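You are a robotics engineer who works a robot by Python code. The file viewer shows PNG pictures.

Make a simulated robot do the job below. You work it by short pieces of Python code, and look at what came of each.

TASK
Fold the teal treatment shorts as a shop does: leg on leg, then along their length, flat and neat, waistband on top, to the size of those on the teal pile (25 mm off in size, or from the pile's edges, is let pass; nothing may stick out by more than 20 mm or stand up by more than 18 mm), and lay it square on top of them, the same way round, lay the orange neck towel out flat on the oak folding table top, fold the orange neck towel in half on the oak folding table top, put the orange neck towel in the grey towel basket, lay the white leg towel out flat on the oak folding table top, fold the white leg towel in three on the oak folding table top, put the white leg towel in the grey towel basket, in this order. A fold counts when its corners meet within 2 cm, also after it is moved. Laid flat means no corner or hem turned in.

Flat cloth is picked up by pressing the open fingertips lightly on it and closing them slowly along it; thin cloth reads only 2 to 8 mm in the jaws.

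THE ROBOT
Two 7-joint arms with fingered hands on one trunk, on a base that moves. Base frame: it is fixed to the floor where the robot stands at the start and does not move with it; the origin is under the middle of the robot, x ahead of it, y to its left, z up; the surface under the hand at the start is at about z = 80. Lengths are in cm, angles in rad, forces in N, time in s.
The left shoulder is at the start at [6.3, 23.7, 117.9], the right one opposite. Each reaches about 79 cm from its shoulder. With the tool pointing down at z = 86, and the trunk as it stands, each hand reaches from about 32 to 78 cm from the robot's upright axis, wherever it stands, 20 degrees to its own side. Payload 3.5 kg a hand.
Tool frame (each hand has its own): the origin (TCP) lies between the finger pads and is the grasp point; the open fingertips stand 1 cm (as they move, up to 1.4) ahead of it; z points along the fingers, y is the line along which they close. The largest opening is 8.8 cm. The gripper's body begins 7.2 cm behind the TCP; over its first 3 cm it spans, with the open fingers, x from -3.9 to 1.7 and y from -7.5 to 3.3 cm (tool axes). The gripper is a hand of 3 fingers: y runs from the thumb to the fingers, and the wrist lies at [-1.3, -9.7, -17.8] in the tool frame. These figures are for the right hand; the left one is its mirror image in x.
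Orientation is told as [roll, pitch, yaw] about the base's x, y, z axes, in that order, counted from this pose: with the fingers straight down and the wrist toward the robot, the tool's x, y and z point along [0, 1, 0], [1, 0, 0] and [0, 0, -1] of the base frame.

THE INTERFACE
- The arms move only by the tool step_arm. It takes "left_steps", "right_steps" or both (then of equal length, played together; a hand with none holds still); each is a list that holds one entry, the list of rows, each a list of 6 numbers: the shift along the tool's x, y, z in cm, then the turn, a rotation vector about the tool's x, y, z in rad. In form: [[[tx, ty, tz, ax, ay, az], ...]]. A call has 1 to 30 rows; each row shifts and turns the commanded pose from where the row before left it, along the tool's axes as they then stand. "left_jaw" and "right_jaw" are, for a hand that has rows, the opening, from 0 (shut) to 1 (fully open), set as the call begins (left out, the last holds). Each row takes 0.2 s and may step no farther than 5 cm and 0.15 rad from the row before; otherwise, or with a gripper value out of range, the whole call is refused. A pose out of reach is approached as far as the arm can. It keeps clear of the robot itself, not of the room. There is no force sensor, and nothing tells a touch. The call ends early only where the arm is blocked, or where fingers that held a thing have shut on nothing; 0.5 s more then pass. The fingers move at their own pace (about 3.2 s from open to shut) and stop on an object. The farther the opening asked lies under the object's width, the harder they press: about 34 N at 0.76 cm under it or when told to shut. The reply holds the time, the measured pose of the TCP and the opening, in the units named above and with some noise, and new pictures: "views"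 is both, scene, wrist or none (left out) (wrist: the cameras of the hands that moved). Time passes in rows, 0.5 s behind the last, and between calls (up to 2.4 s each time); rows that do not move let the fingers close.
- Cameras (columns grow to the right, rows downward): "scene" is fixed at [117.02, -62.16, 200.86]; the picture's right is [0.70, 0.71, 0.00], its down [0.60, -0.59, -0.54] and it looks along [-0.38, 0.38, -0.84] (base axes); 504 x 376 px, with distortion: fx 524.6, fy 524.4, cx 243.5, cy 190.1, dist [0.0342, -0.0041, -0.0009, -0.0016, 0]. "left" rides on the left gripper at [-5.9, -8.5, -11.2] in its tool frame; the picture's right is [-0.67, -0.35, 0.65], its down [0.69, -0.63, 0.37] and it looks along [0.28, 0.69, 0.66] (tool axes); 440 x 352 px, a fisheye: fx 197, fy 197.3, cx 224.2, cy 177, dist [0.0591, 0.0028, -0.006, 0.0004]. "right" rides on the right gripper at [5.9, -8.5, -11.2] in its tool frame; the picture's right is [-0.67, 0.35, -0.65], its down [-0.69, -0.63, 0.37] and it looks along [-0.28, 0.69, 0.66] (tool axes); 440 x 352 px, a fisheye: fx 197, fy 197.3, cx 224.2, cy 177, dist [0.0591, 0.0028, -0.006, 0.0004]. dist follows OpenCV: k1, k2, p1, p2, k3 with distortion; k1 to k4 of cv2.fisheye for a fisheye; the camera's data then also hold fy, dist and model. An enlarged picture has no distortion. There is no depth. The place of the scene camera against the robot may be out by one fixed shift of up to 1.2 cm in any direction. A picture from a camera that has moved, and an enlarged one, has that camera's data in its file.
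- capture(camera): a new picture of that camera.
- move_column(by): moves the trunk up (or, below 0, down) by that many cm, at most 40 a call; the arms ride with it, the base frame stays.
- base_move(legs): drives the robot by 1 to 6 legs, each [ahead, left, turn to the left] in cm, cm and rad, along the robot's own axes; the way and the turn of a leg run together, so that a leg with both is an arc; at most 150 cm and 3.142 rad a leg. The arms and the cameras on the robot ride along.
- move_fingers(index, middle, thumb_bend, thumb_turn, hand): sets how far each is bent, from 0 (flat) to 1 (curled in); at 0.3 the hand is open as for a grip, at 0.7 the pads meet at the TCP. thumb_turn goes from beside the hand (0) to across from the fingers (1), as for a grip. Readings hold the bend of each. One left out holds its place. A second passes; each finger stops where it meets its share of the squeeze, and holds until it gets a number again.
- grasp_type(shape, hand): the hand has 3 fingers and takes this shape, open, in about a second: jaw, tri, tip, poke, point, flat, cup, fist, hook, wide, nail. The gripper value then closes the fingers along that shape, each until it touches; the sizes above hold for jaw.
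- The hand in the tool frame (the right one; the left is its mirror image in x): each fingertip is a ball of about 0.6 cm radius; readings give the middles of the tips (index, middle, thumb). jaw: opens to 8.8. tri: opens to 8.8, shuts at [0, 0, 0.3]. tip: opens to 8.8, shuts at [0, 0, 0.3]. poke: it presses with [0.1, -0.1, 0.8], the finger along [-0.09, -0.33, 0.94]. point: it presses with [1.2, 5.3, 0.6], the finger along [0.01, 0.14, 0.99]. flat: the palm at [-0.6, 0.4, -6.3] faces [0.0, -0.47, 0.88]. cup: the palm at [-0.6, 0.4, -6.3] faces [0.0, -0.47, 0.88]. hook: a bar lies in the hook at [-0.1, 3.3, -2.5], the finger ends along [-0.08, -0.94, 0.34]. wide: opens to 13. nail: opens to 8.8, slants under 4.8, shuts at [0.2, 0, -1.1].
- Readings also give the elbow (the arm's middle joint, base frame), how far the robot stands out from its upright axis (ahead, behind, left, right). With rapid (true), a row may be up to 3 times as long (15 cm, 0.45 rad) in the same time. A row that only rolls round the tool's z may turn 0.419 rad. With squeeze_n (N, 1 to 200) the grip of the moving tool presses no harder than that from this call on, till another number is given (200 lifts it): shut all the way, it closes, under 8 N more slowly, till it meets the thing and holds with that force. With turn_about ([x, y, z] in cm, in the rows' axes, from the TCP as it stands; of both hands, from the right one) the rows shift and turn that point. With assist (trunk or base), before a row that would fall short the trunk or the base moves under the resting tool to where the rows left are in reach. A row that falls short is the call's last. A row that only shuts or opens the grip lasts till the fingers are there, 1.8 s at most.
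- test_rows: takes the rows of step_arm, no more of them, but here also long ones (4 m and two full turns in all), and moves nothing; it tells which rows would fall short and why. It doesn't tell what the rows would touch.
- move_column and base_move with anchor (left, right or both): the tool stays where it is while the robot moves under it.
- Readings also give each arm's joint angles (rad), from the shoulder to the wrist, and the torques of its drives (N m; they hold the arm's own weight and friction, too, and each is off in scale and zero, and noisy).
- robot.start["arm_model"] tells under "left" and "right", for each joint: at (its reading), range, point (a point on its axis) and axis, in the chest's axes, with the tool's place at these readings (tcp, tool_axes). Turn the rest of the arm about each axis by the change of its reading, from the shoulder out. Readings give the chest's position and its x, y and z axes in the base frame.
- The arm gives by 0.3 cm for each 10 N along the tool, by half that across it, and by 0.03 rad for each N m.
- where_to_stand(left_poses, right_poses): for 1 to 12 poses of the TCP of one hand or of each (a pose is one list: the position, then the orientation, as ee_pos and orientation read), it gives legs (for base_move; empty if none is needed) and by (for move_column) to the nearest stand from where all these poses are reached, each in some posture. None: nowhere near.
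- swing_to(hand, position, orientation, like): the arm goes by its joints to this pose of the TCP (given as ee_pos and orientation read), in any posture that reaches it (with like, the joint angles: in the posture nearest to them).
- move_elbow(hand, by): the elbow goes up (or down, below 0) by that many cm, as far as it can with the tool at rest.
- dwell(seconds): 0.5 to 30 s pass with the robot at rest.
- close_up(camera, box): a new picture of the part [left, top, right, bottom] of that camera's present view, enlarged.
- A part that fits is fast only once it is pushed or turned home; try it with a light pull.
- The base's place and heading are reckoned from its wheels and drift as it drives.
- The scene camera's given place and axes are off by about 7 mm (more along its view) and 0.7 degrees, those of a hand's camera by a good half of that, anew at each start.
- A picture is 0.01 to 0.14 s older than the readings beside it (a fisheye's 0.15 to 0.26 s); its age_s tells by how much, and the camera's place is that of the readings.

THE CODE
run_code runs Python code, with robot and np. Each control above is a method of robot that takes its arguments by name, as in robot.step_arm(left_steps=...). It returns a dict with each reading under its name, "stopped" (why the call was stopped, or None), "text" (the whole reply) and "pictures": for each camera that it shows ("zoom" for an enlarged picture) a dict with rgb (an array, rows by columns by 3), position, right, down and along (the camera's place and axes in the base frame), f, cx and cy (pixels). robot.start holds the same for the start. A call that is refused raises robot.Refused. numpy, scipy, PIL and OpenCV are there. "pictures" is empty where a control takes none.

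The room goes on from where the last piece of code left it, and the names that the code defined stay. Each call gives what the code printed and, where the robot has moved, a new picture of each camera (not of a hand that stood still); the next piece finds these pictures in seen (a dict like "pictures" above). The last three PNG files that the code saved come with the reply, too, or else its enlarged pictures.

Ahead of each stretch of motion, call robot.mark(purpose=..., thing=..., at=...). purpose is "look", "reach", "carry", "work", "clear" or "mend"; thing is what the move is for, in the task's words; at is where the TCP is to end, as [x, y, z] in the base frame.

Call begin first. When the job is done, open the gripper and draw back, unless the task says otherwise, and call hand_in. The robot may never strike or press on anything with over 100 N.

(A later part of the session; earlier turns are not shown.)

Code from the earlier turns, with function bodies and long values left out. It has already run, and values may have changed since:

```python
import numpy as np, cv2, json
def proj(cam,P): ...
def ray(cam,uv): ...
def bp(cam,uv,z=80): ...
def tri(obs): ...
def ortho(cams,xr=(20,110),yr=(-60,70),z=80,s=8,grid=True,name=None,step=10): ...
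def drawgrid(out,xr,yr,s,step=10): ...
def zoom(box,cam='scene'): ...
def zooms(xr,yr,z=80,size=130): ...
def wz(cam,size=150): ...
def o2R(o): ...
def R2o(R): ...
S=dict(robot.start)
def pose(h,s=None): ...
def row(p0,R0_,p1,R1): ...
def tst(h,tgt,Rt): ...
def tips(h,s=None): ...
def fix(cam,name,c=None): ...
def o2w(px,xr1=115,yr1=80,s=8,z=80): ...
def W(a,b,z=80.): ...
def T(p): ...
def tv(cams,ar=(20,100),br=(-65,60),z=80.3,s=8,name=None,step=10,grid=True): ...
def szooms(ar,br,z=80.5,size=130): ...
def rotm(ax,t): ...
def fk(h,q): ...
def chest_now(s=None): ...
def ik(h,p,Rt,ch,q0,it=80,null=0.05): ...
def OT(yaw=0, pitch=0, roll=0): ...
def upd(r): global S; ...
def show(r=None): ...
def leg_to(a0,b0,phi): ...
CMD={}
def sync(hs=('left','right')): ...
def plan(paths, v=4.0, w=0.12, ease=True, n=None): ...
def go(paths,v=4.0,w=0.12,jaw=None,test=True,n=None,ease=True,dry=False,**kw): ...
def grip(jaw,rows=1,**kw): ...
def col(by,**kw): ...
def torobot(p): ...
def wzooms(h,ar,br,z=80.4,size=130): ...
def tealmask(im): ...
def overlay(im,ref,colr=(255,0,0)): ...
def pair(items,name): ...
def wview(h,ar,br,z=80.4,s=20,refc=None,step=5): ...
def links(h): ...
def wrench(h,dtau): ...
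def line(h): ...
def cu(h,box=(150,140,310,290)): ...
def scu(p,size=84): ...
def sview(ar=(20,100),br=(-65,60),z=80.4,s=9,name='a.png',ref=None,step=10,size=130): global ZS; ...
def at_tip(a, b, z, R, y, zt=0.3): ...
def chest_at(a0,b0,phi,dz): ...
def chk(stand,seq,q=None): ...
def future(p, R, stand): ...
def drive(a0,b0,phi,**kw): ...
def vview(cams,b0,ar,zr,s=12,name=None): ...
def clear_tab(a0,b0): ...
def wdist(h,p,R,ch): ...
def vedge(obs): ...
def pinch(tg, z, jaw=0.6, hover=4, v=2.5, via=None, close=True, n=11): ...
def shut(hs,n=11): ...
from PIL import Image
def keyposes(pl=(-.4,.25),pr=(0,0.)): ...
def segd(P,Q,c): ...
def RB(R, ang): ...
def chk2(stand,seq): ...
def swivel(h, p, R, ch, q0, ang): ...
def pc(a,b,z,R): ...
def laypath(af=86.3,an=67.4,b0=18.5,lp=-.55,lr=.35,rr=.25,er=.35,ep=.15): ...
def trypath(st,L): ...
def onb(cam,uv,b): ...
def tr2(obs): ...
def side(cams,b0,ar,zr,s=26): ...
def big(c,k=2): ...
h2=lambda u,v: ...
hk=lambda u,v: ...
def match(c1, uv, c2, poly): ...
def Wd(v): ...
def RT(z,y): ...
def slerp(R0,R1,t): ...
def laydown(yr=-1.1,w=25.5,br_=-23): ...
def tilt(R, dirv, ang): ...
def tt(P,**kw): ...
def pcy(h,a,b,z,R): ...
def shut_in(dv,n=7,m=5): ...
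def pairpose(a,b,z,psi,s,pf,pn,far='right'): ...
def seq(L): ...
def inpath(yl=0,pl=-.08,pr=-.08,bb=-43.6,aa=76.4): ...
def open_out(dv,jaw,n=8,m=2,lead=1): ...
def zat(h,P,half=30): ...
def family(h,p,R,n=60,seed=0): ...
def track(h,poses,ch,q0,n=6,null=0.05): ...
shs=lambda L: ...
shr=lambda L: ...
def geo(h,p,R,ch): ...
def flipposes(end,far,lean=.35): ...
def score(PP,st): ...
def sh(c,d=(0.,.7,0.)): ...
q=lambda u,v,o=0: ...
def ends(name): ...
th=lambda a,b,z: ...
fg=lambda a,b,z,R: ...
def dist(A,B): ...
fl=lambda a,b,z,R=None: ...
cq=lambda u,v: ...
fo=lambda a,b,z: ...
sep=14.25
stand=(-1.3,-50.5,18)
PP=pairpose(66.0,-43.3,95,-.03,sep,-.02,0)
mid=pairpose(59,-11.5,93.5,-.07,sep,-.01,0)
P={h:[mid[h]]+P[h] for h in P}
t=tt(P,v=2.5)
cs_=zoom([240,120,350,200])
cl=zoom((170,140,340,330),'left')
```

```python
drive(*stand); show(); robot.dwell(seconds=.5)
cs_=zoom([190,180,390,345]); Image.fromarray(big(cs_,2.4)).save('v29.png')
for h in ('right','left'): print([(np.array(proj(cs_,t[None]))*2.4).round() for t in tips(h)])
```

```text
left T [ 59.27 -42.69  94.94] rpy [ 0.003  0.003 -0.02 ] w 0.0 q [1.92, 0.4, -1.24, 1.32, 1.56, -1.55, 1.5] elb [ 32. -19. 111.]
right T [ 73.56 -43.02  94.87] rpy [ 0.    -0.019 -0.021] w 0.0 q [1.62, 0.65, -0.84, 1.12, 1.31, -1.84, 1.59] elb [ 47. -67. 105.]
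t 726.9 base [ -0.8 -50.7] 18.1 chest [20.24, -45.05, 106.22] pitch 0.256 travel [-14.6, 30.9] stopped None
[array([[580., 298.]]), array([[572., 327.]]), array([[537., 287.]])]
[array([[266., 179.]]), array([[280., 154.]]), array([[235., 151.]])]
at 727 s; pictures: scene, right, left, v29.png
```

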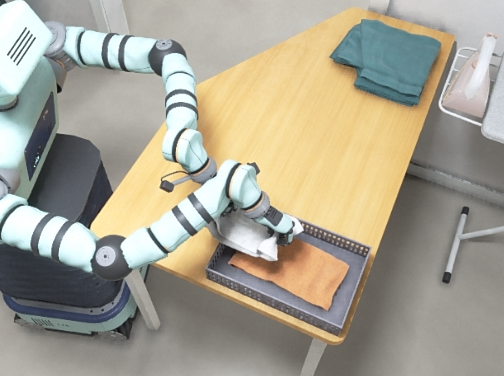

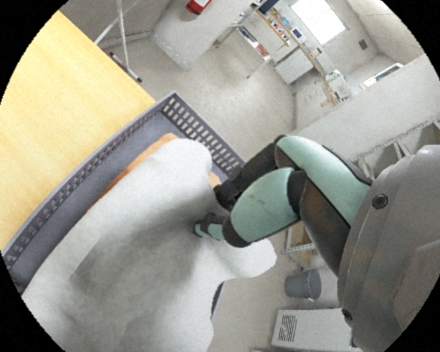

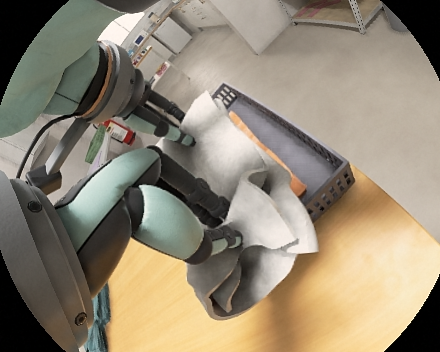

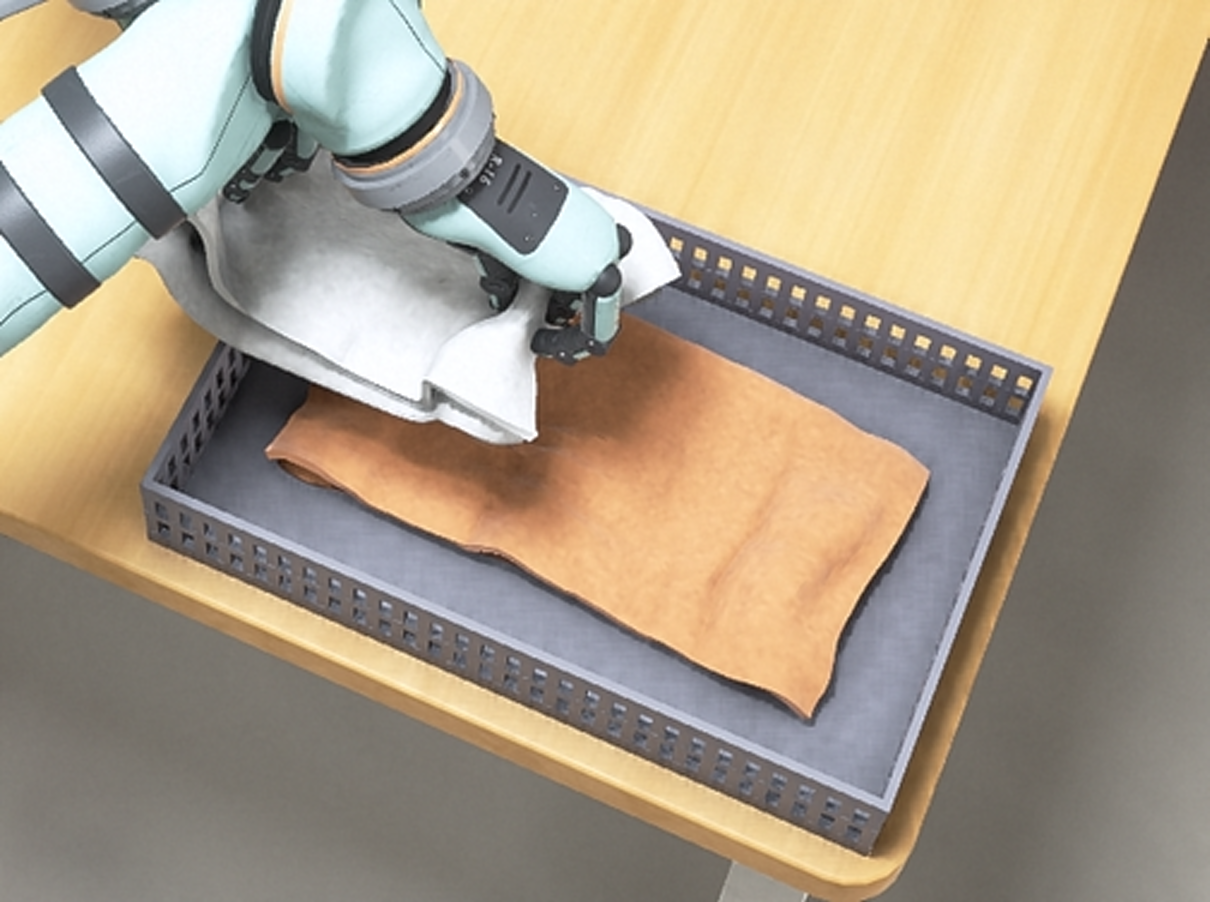

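```python
obs=[(tips('right')[2],(503,290)),(tips('right')[1],(545,342)),(tips('left')[0],(238,190))]
for t,uv in obs: print((T(t)-T(bp(cs_,hk(*uv),t[2]))).round(2))
rim=[(1043,374),(886,800),(150,481)]
print([T(bp(cs_,hk(*uv),86.4)).round(1) for uv in rim])
print([T(bp(cs_,hk(*uv),81.5)).round(1) for uv in [(929,471),(810,716),(266,453)]])
crb=zoom((130,70,230,170),'right'); clb=zoom((300,130,380,210),'left')
pair([big(crb,1.6),big(clb,1.6)],'v30.png')
col(-11.5,anchor='both'); show()
```

```text
[1.22 0.74 0.  ]
[0.74 1.12 0.  ]
[ 0.85  1.   -0.  ]
[array([ 92.5, -32.9,  86.4]), array([ 92.8, -54.1,  86.4]), array([ 59.4, -54.7,  86.4])]
[array([ 89.5, -37.1,  81.5]), array([ 88.8, -50.2,  81.5]), array([ 62.2, -49.3,  81.5])]
left T [ 59.2  -42.71  95.06] rpy [ 0.003  0.002 -0.02 ] w 0.0 q [2.38, 0.51, -1.13, 1.38, 1.92, -1.89, 1.66] elb [ 35. -18. 104.]
right T [ 73.45 -43.06  95.06] rpy [ 0.002 -0.021 -0.021] w 0.0 q [2.04, 0.8, -0.74, 1.28, 1.72, -2.37, 1.87] elb [ 53. -66.  97.]
t 729.8 base [ -0.8 -50.7] 18.1 chest [25.08, -41.3, 92.29] pitch 0.474 travel [-3.1, 42.4] stopped None
at 730 s; pictures: scene, v30.png
```

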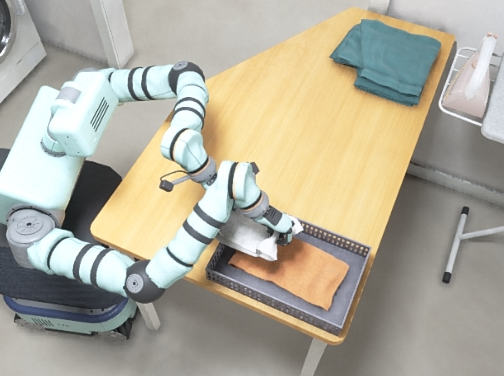

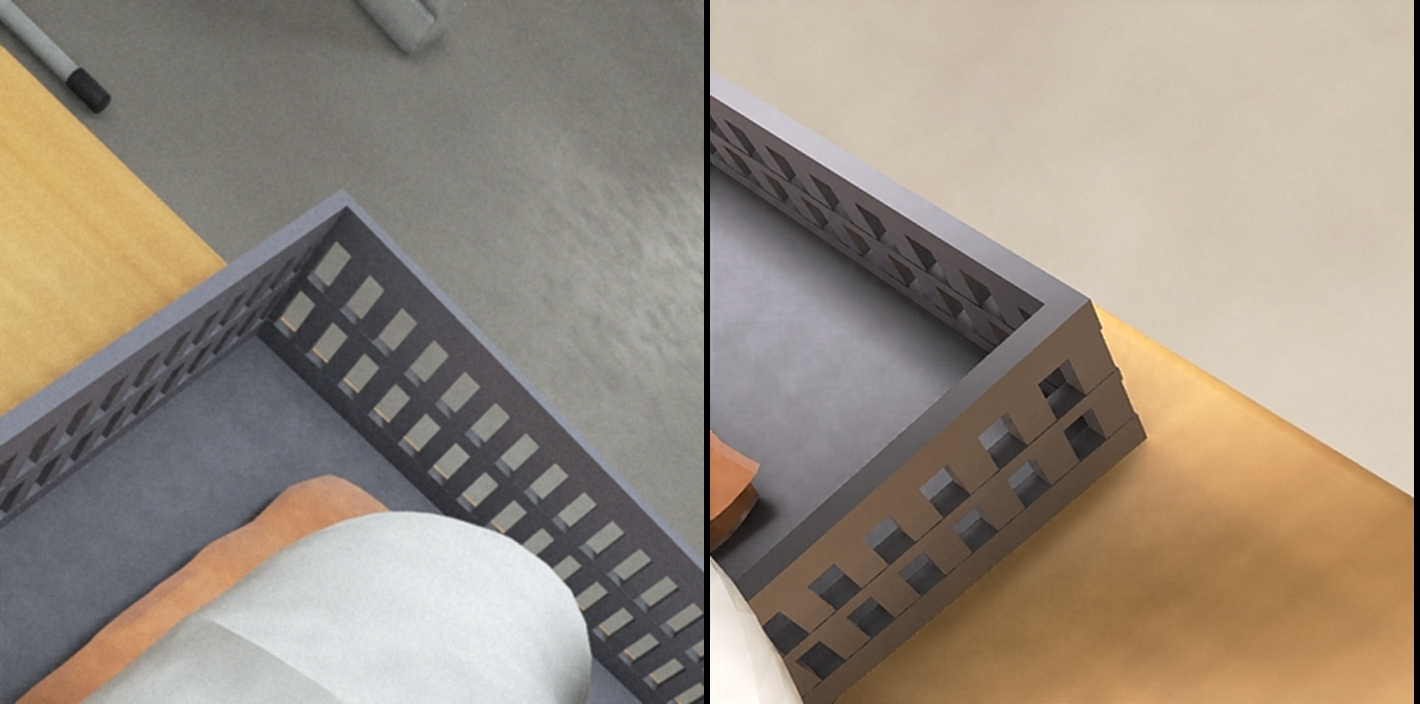

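```python
sync()
L=[pairpose(73.0,-42.7,94,0,sep,-.04,0),pairpose(75.2,-42.7,89,0,sep+.2,-.05,0),pairpose(76.2,-42.7,86.2,0,sep+.4,-.05,0),pairpose(76.8,-42.7,84.2,0,sep+.4,-.05,0)]
P=seq(L); P2={'right':P['right']+[(W(86.4,-42.7,84),OT(0,-.05))],'left':P['left']+[(W(66.8,-42.7,84),OT(0,0))]}
for h in P2: print([np.round(geo(h,p,R,chest_now()),1).tolist() for p,R in P2[h]]); track(h,[CMD[h]]+P2[h],chest_now(),S[h+'_joint angles'])
print(tt(P2,v=2))
```

```text
[[57.1, 8.7], [57.3, 7.7], [57.5, 7.2], [57.7, 6.9], [59.6, 6.0]]
   r [ 80. -43.  94.] err 0.0 0.00 q [ 2.11  0.73 -0.85  0.89  1.47 -1.95  1.43] m 0.85 elb [ 52. -63.  99.]
   r [ 82. -43.  89.] err 0.0 0.00 q [ 2.04  0.71 -0.89  0.85  1.38 -1.78  1.36] m 0.82 elb [ 53. -63.  96.]
   r [ 84. -43.  86.] err 0.0 0.00 q [ 2.    0.69 -0.89  0.81  1.33 -1.7   1.32] m 0.78 elb [ 53. -63.  95.]
   r [ 84. -43.  84.] err 0.0 0.00 q [ 1.97  0.68 -0.89  0.79  1.29 -1.65  1.3 ] m 0.76 elb [ 53. -62.  94.]
   r [ 86. -43.  84.] err 0.0 0.00 q [ 2.05  0.57 -0.89  0.48  1.23 -1.49  1.1 ] m 0.45 elb [ 52. -59.  95.]
[[56.2, 39.0], [56.5, 38.2], [56.6, 37.9], [56.7, 37.7], [54.2, 38.6]]
   l [ 66. -43.  94.] err 0.0 0.00 q [ 2.33  0.33 -1.05  0.98  1.74 -1.81  1.39] m 0.64 elb [ 37. -22. 102.]
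   l [ 68. -43.  89.] err 0.0 0.00 q [ 2.23  0.27 -1.02  0.95  1.59 -1.73  1.34] m 0.67 elb [ 38. -23.  98.]
   l [ 69. -43.  86.] err 0.0 0.00 q [ 2.17  0.25 -1.01  0.93  1.52 -1.68  1.31] m 0.65 elb [ 38. -23.  96.]
   l [ 69. -43.  84.] err 0.0 0.00 q [ 2.14  0.22 -1.01  0.91  1.46 -1.64  1.29] m 0.63 elb [ 39. -23.  95.]
   l [ 67. -43.  84.] err 0.0 0.00 q [ 2.1   0.3  -1.02  1.12  1.5  -1.74  1.43] m 0.70 elb [ 38. -21.  94.]
[]
at 730 s; pictures: scene
```

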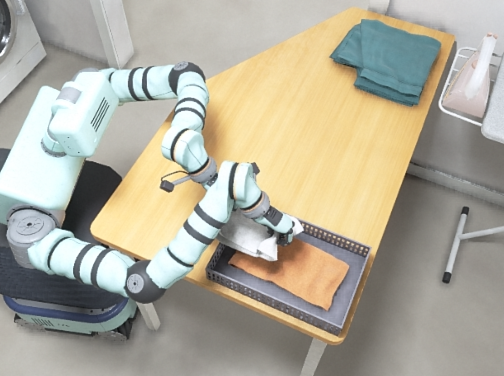

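```python
robot.mark(purpose='carry',thing='white leg towel',at=W(84,-42.7,84.2).round(1).tolist())
go(P,v=1.6); show(); robot.dwell(seconds=.5)
for h in ('right','left'): print(line(h))
pair([big(zoom((100,90,320,310),'right'),1.4),big(zoom([205,195,375,335]),1.7),big(zoom((130,60,400,330),'left'),1.4)],'v31.png')
```

```text
left T [ 69.59 -42.74  84.12] rpy [ 0.003  0.    -0.002] w 0.0 q [2.2, 0.27, -1.15, 0.93, 1.57, -1.57, 1.3] elb [ 38. -23.  97.]
right T [ 84.25 -42.67  84.06] rpy [-0.005 -0.052  0.003] w 0.0 q [1.94, 0.65, -0.77, 0.81, 1.21, -1.71, 1.29] elb [ 53. -62.  93.]
t 733.3 base [ -0.8 -50.7] 18.1 chest [25.15, -41.27, 92.28] pitch 0.475 travel [-3.1, 42.4] stopped None
r z 84.06 dz -0.14 a 84.25 b -42.67 tq [17.33, 5.53, 3.75, 1.71, -0.39, 0.27, 0.07] tipz [83.68 83.8  83.6 ]
l z 84.12 dz -0.08 a 69.59 b -42.74 tq [14.95, 3.53, 4.64, 0.71, -0.15, -0.02, 0.08] tipz [83.85 83.75 83.91]
at 734 s; pictures: scene, right, left
```

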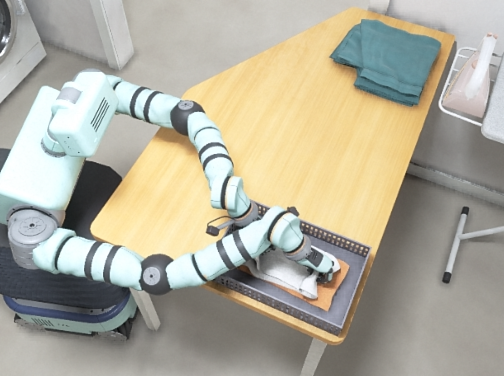

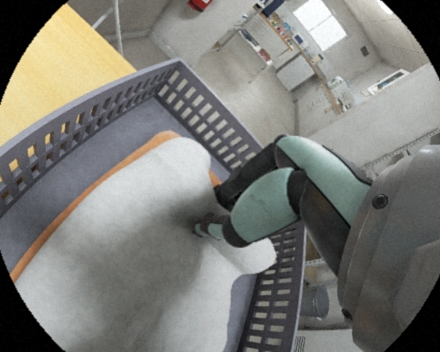

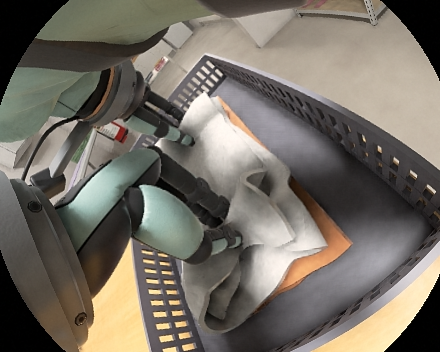

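View /workdir/runs/start0/v31.png

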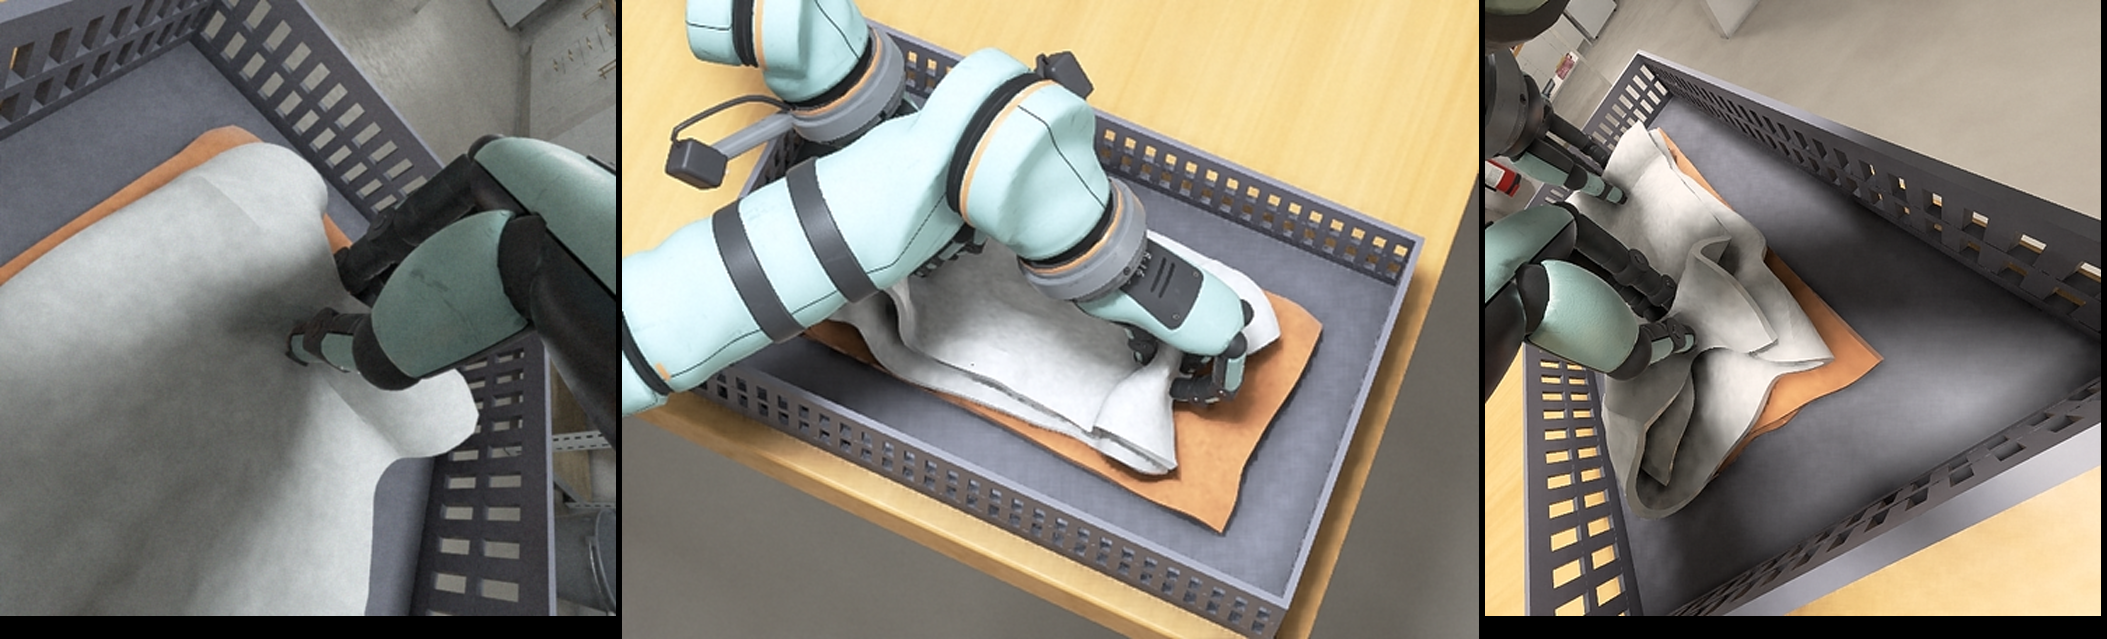

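```python
go(seq([pairpose(76.8,-42.7,83.7,0,sep+.5,-.05,0)]),v=.4,test=False)
robot.mark(purpose='clear',thing='white leg towel',at=W(86.2,-42.7,83.7).round(1).tolist())
open_out({'right':(2.0,0,0),'left':(-2.7,0,0)},.62,n=9,m=3,lead=1)
pair([big(zoom((100,90,320,310),'right'),1.4),big(zoom([205,195,375,335]),1.7),big(zoom((130,60,400,330),'left'),1.4)],'v32.png')
```

```text
r z 83.62 dz -0.08 a 86.40 b -42.63 tq [17.58, 6.09, 2.65, 2.26, -0.31, 0.26, 0.04] tipz [83.46 83.53 83.28] 5.55 [array([ 89.7, -42.1,  83.5]), array([ 89.7, -43.5,  83.5]), array([ 82.9, -42.6,  83.3])]
l z 83.60 dz -0.10 a 66.83 b -42.69 tq [14.14, 2.76, 4.63, 1.03, 0.3, -0.15, 0.05] tipz [83.31 83.35 83.28] 3.34 [array([ 69.2, -43.2,  83.3]), array([ 69.4, -41.8,  83.3]), array([ 64.8, -42.7,  83.3])]
at 738 s; pictures: scene, right, left
```

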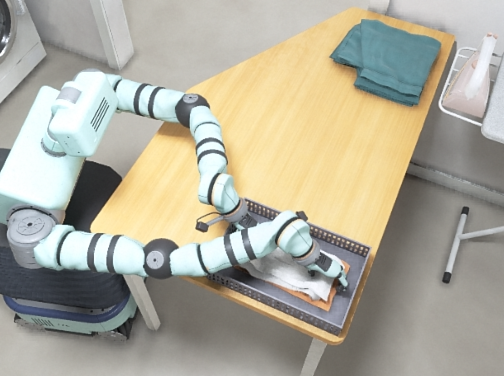

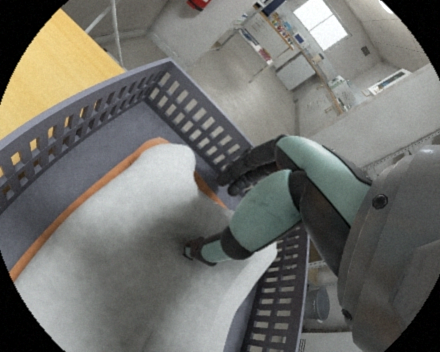

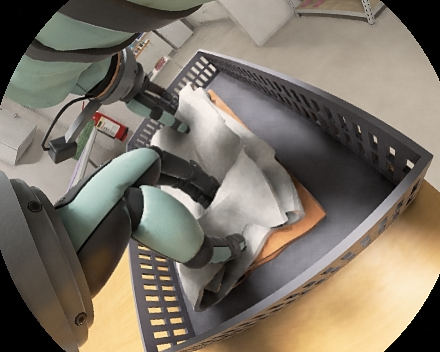

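View /workdir/runs/start0/v32.png

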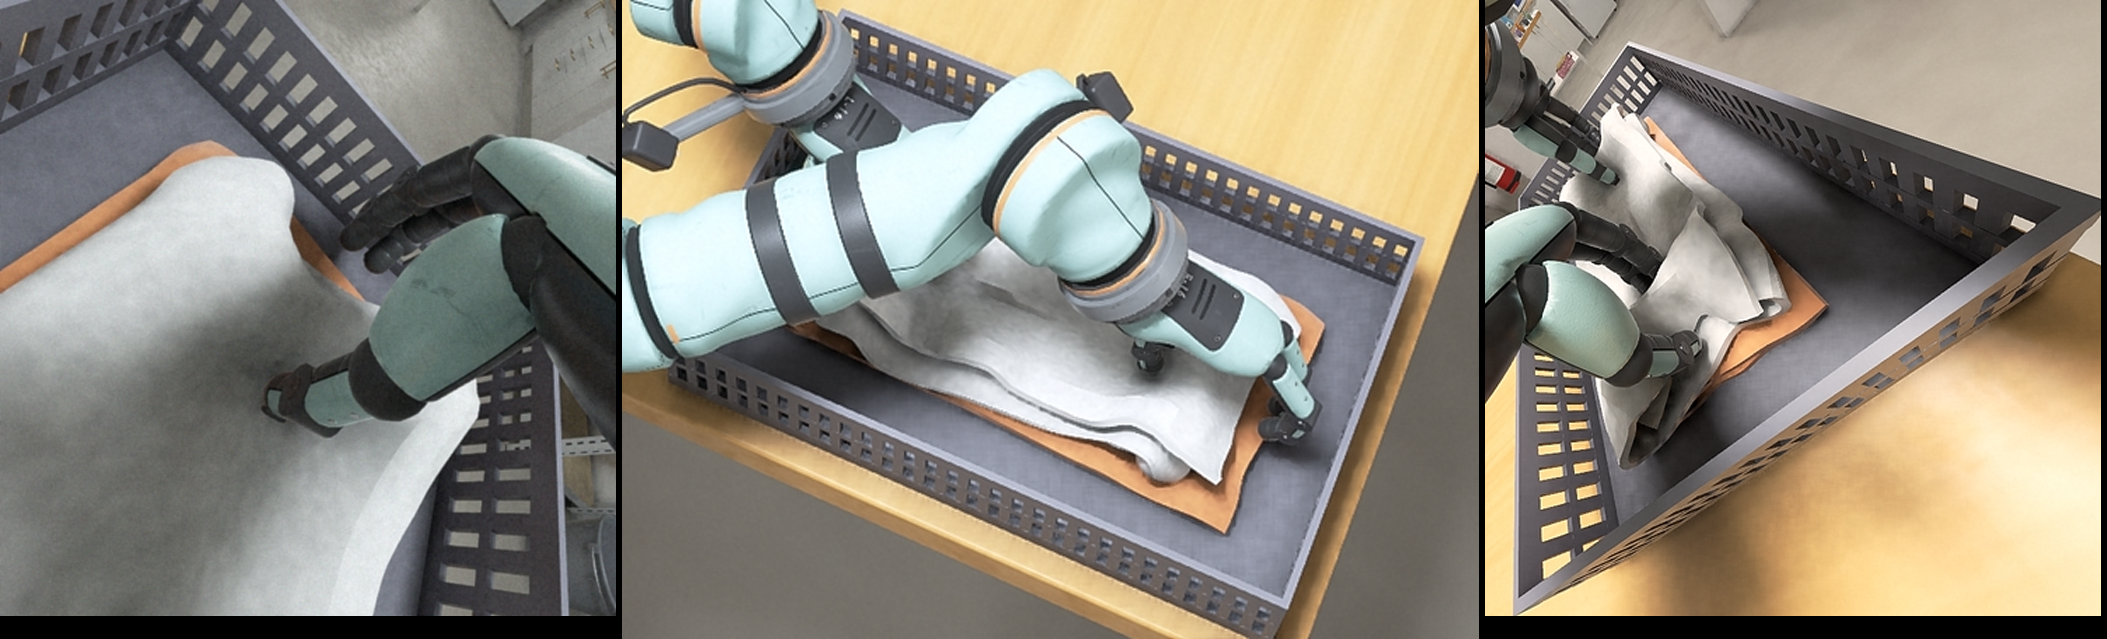

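```python
P={'right':[(W(86.0,-42.6,86),OT(0,-.06)),(W(84.5,-41,90.5),OT(0,-.08))],'left':[(W(66.9,-42.7,86),OT(0,0)),(W(66.5,-42,90.5),OT(0,0))]}
print(tt(P,v=1.5)); go(P,v=1.5); show(); robot.dwell(seconds=1.5)
Image.fromarray(big(zoom([205,195,375,335]),2.4)).save('a33.png')
pair([big(zoom((90,110,310,330),'right'),1.8),big(zoom((150,90,380,320),'left'),1.8)],'b33.png')
Image.fromarray(big(zoom([296,268,350,318]),2.4)).save('c33.png')
```

```text
[]
left T [ 66.6  -42.01  90.36] rpy [ 0.002  0.    -0.002] w 5.21 q [2.28, 0.36, -1.1, 1.06, 1.7, -1.74, 1.41] elb [ 37. -21. 100.]
right T [ 84.76 -40.91  90.37] rpy [ 0.    -0.073  0.001] w 5.4 q [2.14, 0.54, -0.74, 0.5, 1.16, -1.66, 1.15] elb [ 51. -58.  98.]
t 739.8 base [ -0.8 -50.7] 18.1 chest [25.15, -41.24, 92.27] pitch 0.475 travel [-3.1, 42.4] stopped None
at 741 s; pictures: scene, right, left, a33.png, b33.png, c33.png
```

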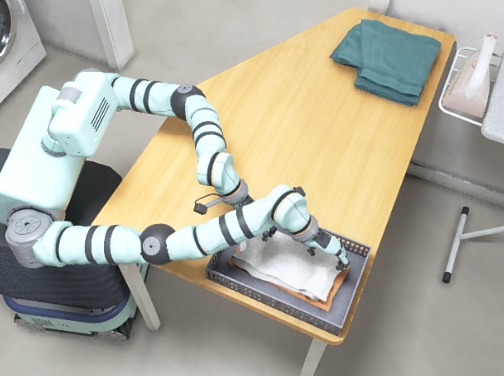

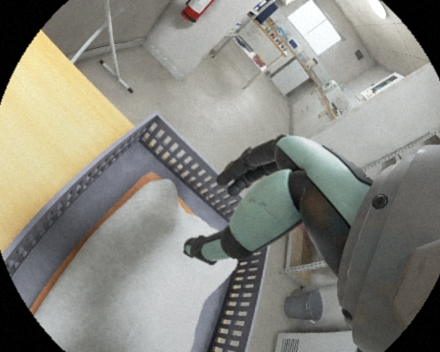

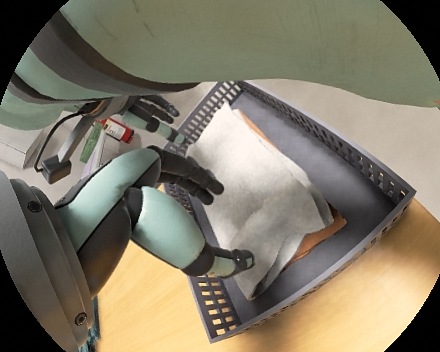

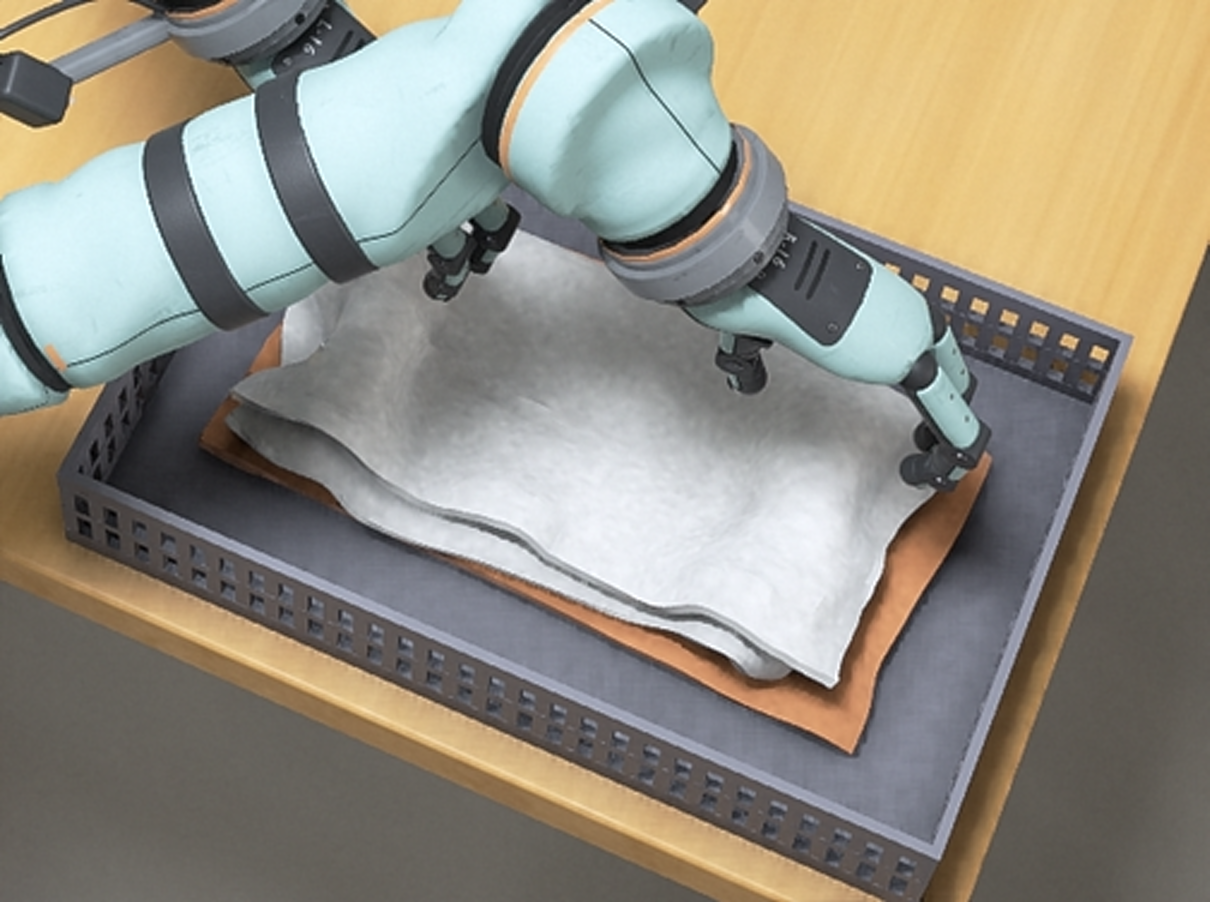

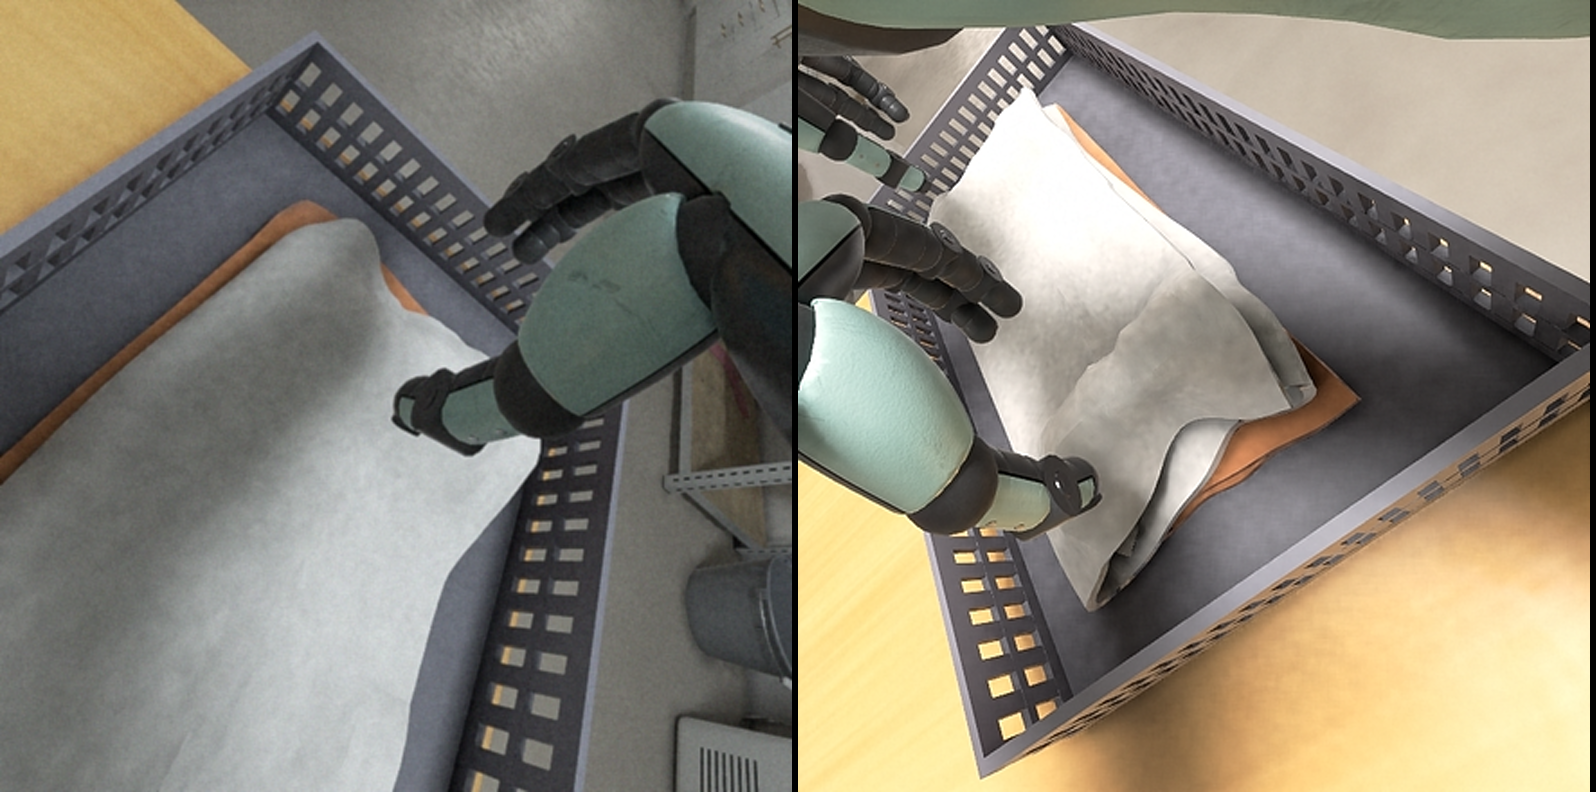

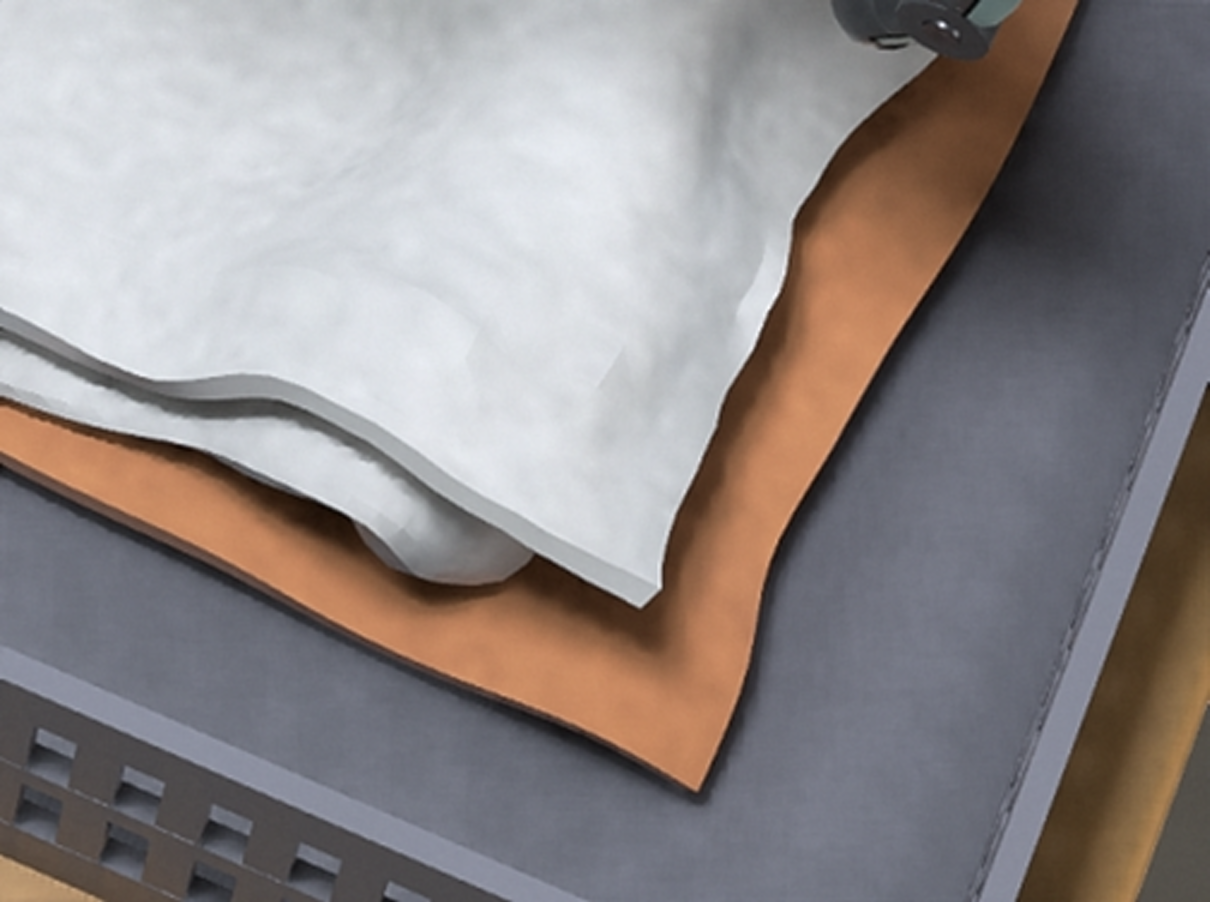

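```python
csf=zoom([312,286,334,306]); clf=zat('left',W(86,-48.5,83),16); crf=zat('right',W(86,-38,83),35)
pair([big(csf,1.8),big(clf,1.6),big(crf,1.6)],'f34.png')
csn=zoom([228,238,264,274]); cln=zat('left',W(64,-46,82.5),40); cl2=zat('left',W(64,-38,82.5),35)
pair([big(csn,1.8),big(cln,1.6),big(cl2,1.6)],'n34.png')
ref=sview((58,96),(-56,-30),z=82.8,s=26,step=5,size=80,name=None); Image.fromarray(ref).save('t34.png')
```

```text
at 741 s; pictures: t34.png
```

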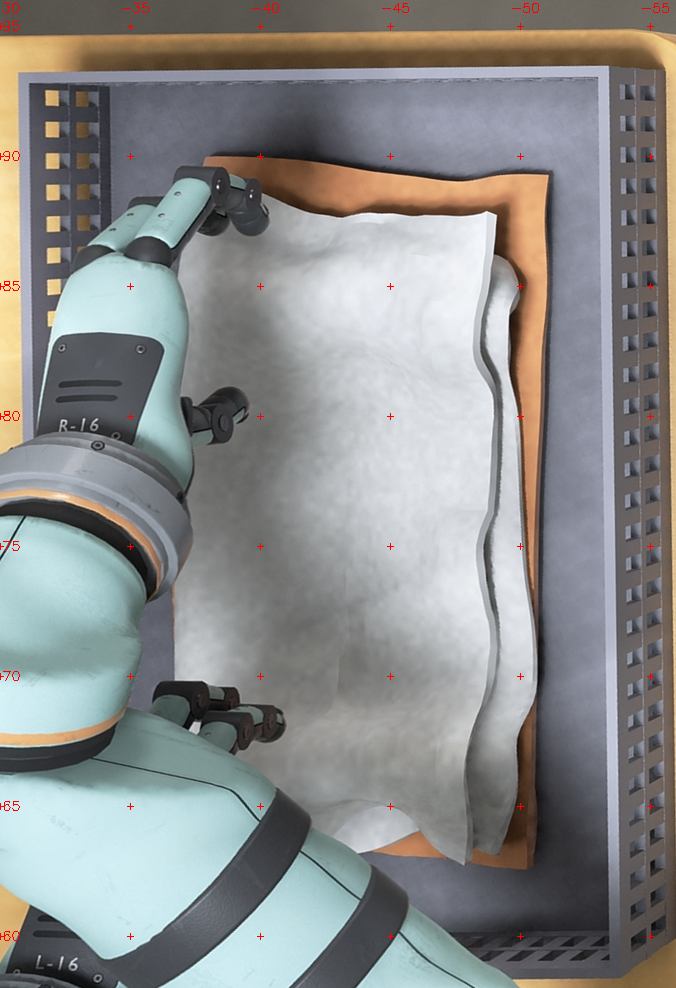

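View /workdir/runs/start0/f34.png

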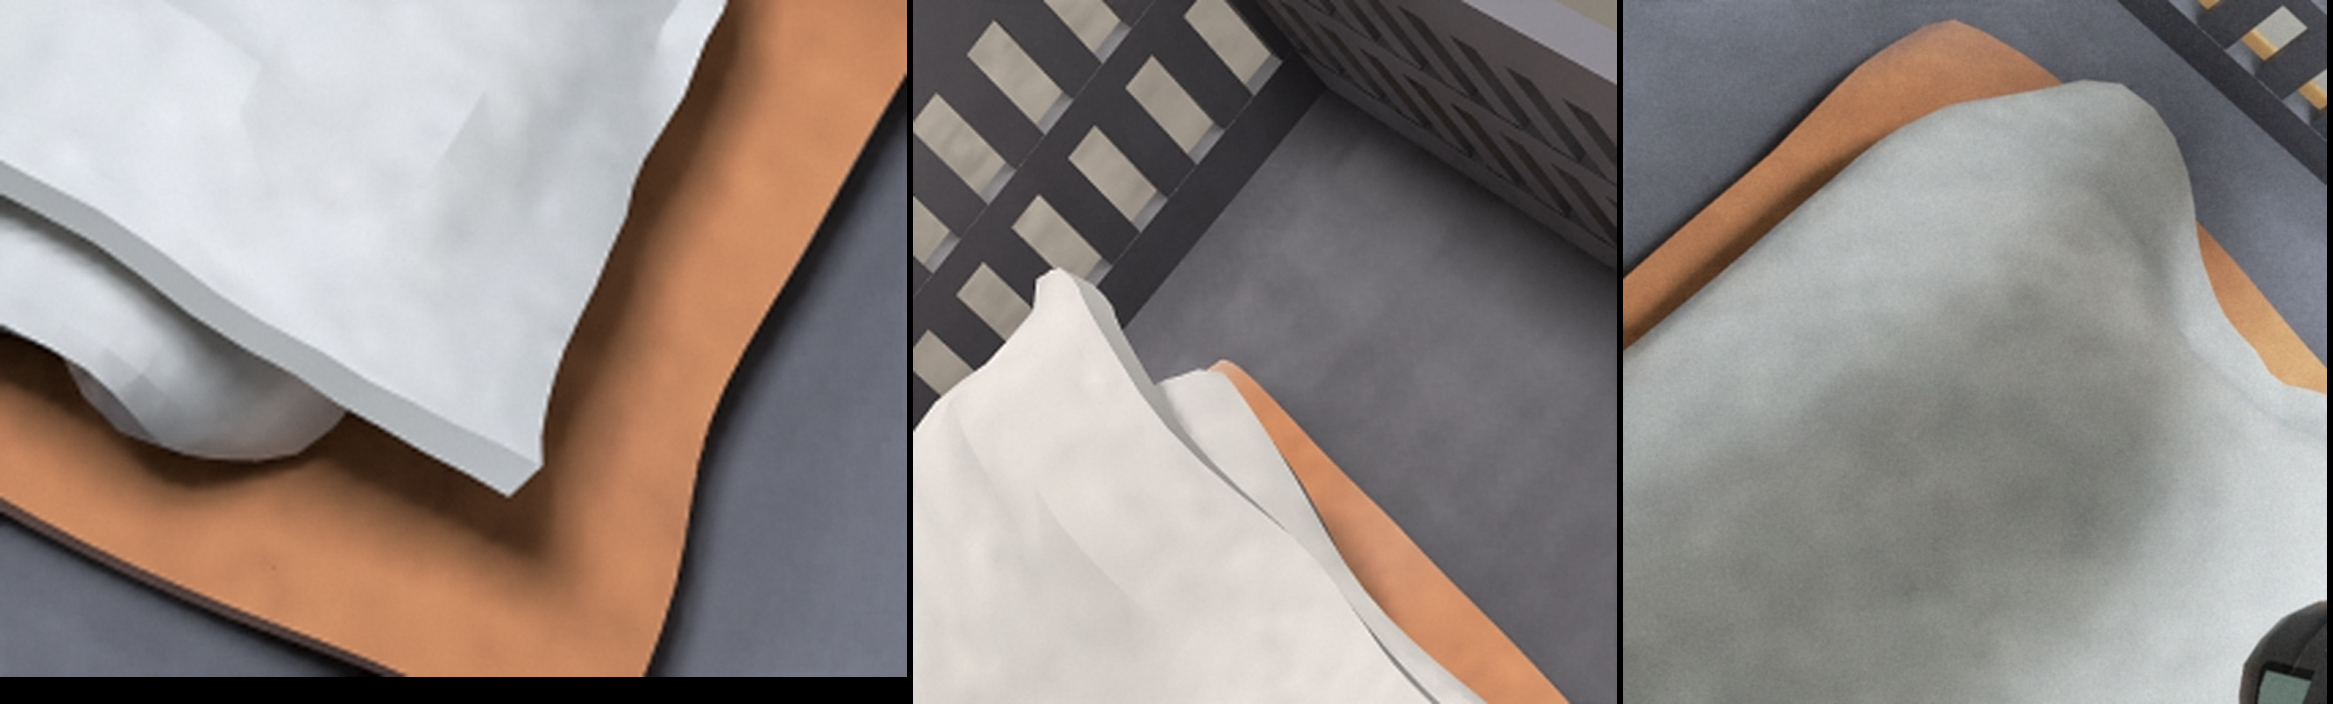

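View /workdir/runs/start0/n34.png

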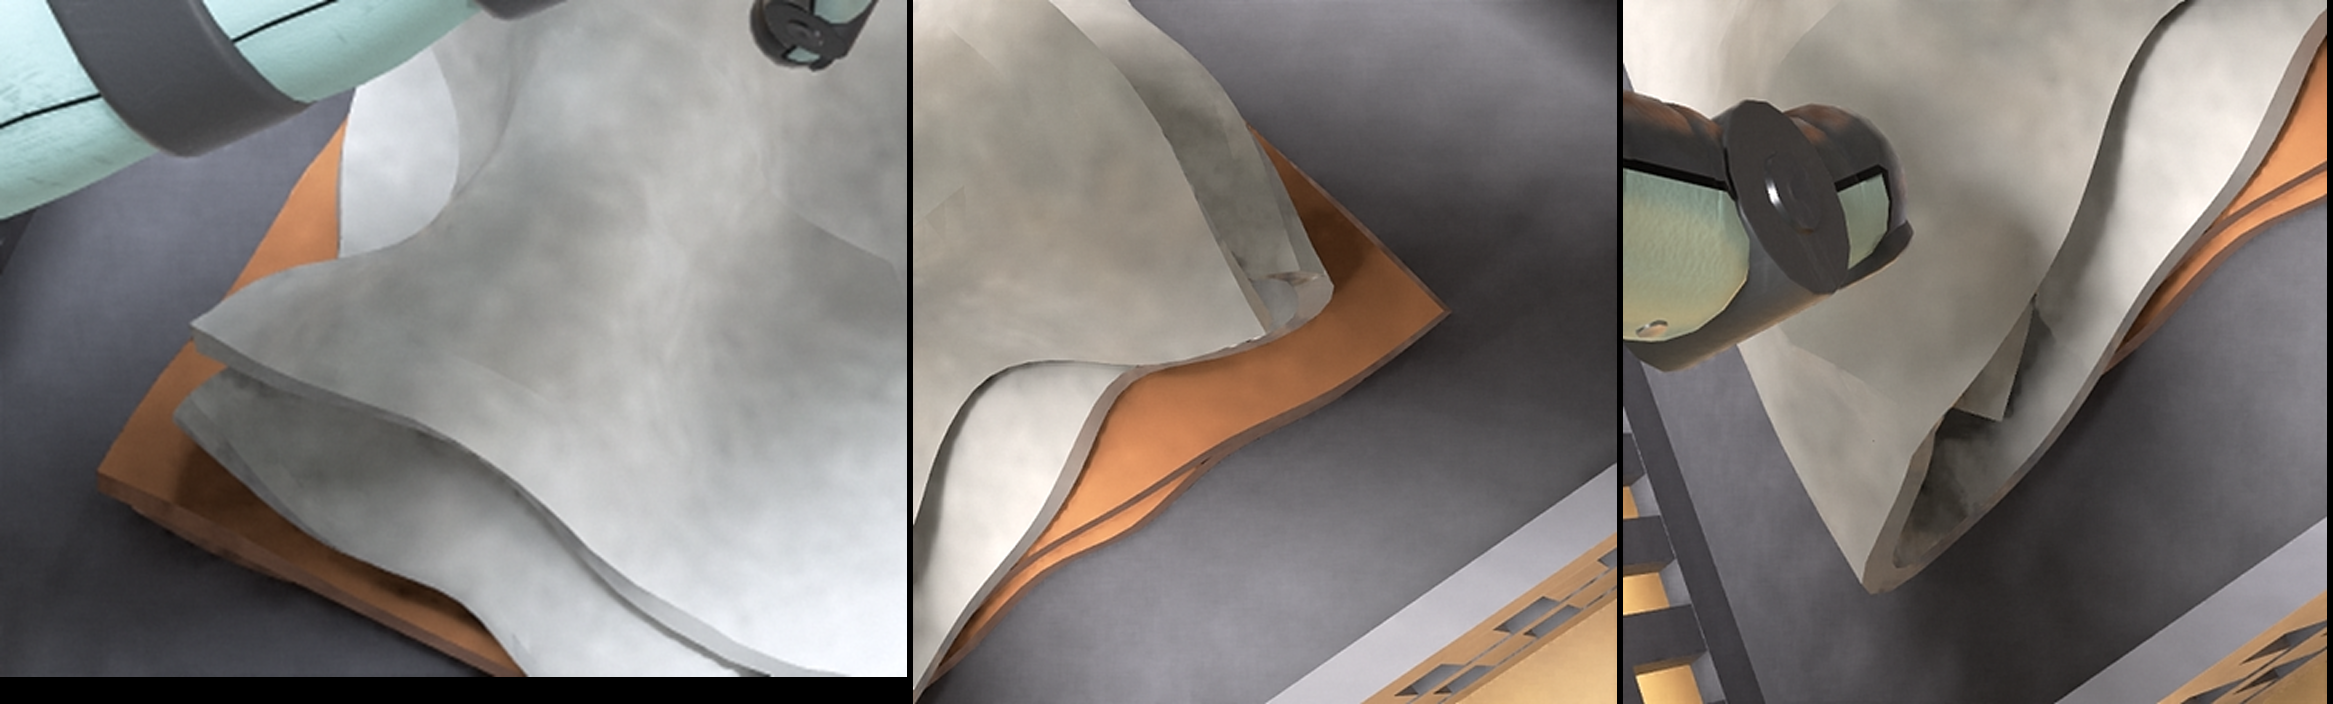

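```python
dS=(.9,1.0,0)
Bn=[(sh(csn,dS),(193/1.8,335/1.8)),(cln,q(1270,334,913))]; Fn=[(sh(csn,dS),(177/1.8,418/1.8)),(cln,q(1325,295,913))]
print('near B/fold',dist(Bn,Fn))
print('far B',tr2([(sh(csf,dS),(525/1.8,480/1.8)),(clf,q(1058,272,913))]))
k=1.8
es=[(300,262),(380,248),(430,225),(458,185),(460,130),(440,60)]
for uv in [(1100,366),(1050,362),(1000,372),(960,410),(935,470)]:
    X=[(np.linalg.norm(np.array(tri([(cln,q(*uv,913)),(sh(csn,dS),(u/1.8,v/1.8))])[1])),u,v) for i in range(len(es)-1) for u,v in np.linspace(es[i],es[i+1],20)]
    e,u,v=min(X); print('top near edge',tr2([(cln,q(*uv,913)),(sh(csn,dS),(u/1.8,v/1.8))]))
k=2.4
for z in (82,82.6,83.2,83.8): print(z,'A',T(bp(cl2,q(2000,418,1623),z)).round(1),'apex2',T(bp(cl2,q(1880,580,1623),z)).round(1))
```

```text
near B/fold (array([ 63.4, -46.3,  82.3]), array([ 63.6, -47.2,  81.5]), array([-0.19,  0.84,  0.79]), np.float64(1.17))
far B (array([ 88.6, -47.8,  84.5]), (array([0.5, 0.5]),))
top near edge (array([ 64.9, -43.8,  81.4]), (array([0., 0.]),))
top near edge (array([ 65.3, -43.3,  81.6]), (array([0., 0.]),))
top near edge (array([ 65.4, -42.7,  82.3]), (array([0.01, 0.01]),))
top near edge (array([ 64.9, -42.2,  83.4]), (array([0., 0.]),))
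top near edge (array([ 64.6, -41.4,  82.7]), (array([0.25, 0.25]),))
82 A [ 62.8 -37.4  82. ] apex2 [ 62.1 -34.8  82. ]
82.6 A [ 62.7 -37.7  82.6] apex2 [ 62.  -35.2  82.6]
83.2 A [ 62.5 -38.1  83.2] apex2 [ 61.9 -35.6  83.2]
83.8 A [ 62.4 -38.4  83.8] apex2 [ 61.7 -36.   83.8]
at 741 s; pictures: none, as the robot has not moved
```

```python
sync(); show()
```

```text
left T [ 66.6  -42.01  90.36] rpy [ 0.002  0.    -0.002] w 5.21 q [2.28, 0.36, -1.1, 1.06, 1.7, -1.74, 1.41] elb [ 37. -21. 100.]
right T [ 84.76 -40.91  90.37] rpy [ 0.    -0.073  0.001] w 5.4 q [2.14, 0.54, -0.74, 0.5, 1.16, -1.66, 1.15] elb [ 51. -58.  98.]
t 739.8 base [ -0.8 -50.7] 18.1 chest [25.15, -41.24, 92.27] pitch 0.475 travel [-3.1, 42.4] stopped None
at 741 s; pictures: none, as the robot has not moved
```

```python
z0=zoom([205,195,375,335]); Image.fromarray(z0['rgb']).save('a.png')
cl=robot.capture(camera='left')['pictures']['left']; cr=robot.capture(camera='right')['pictures']['right']
pair([big(cl,2),big(cr,2)],'b.png')
print(z0['rgb'].shape)
print(S['left_fingertips'],S['right_fingertips'])
```

```text
(376, 504, 3)
[[-0.51, 3.34, 0.35], [0.86, 3.3, 0.32], [0.01, -3.39, 0.19]] [[0.54, 3.29, 0.32], [-0.85, 3.33, 0.26], [-0.01, -3.28, 0.26]]
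at 741 s; pictures: a.png, b.png
```

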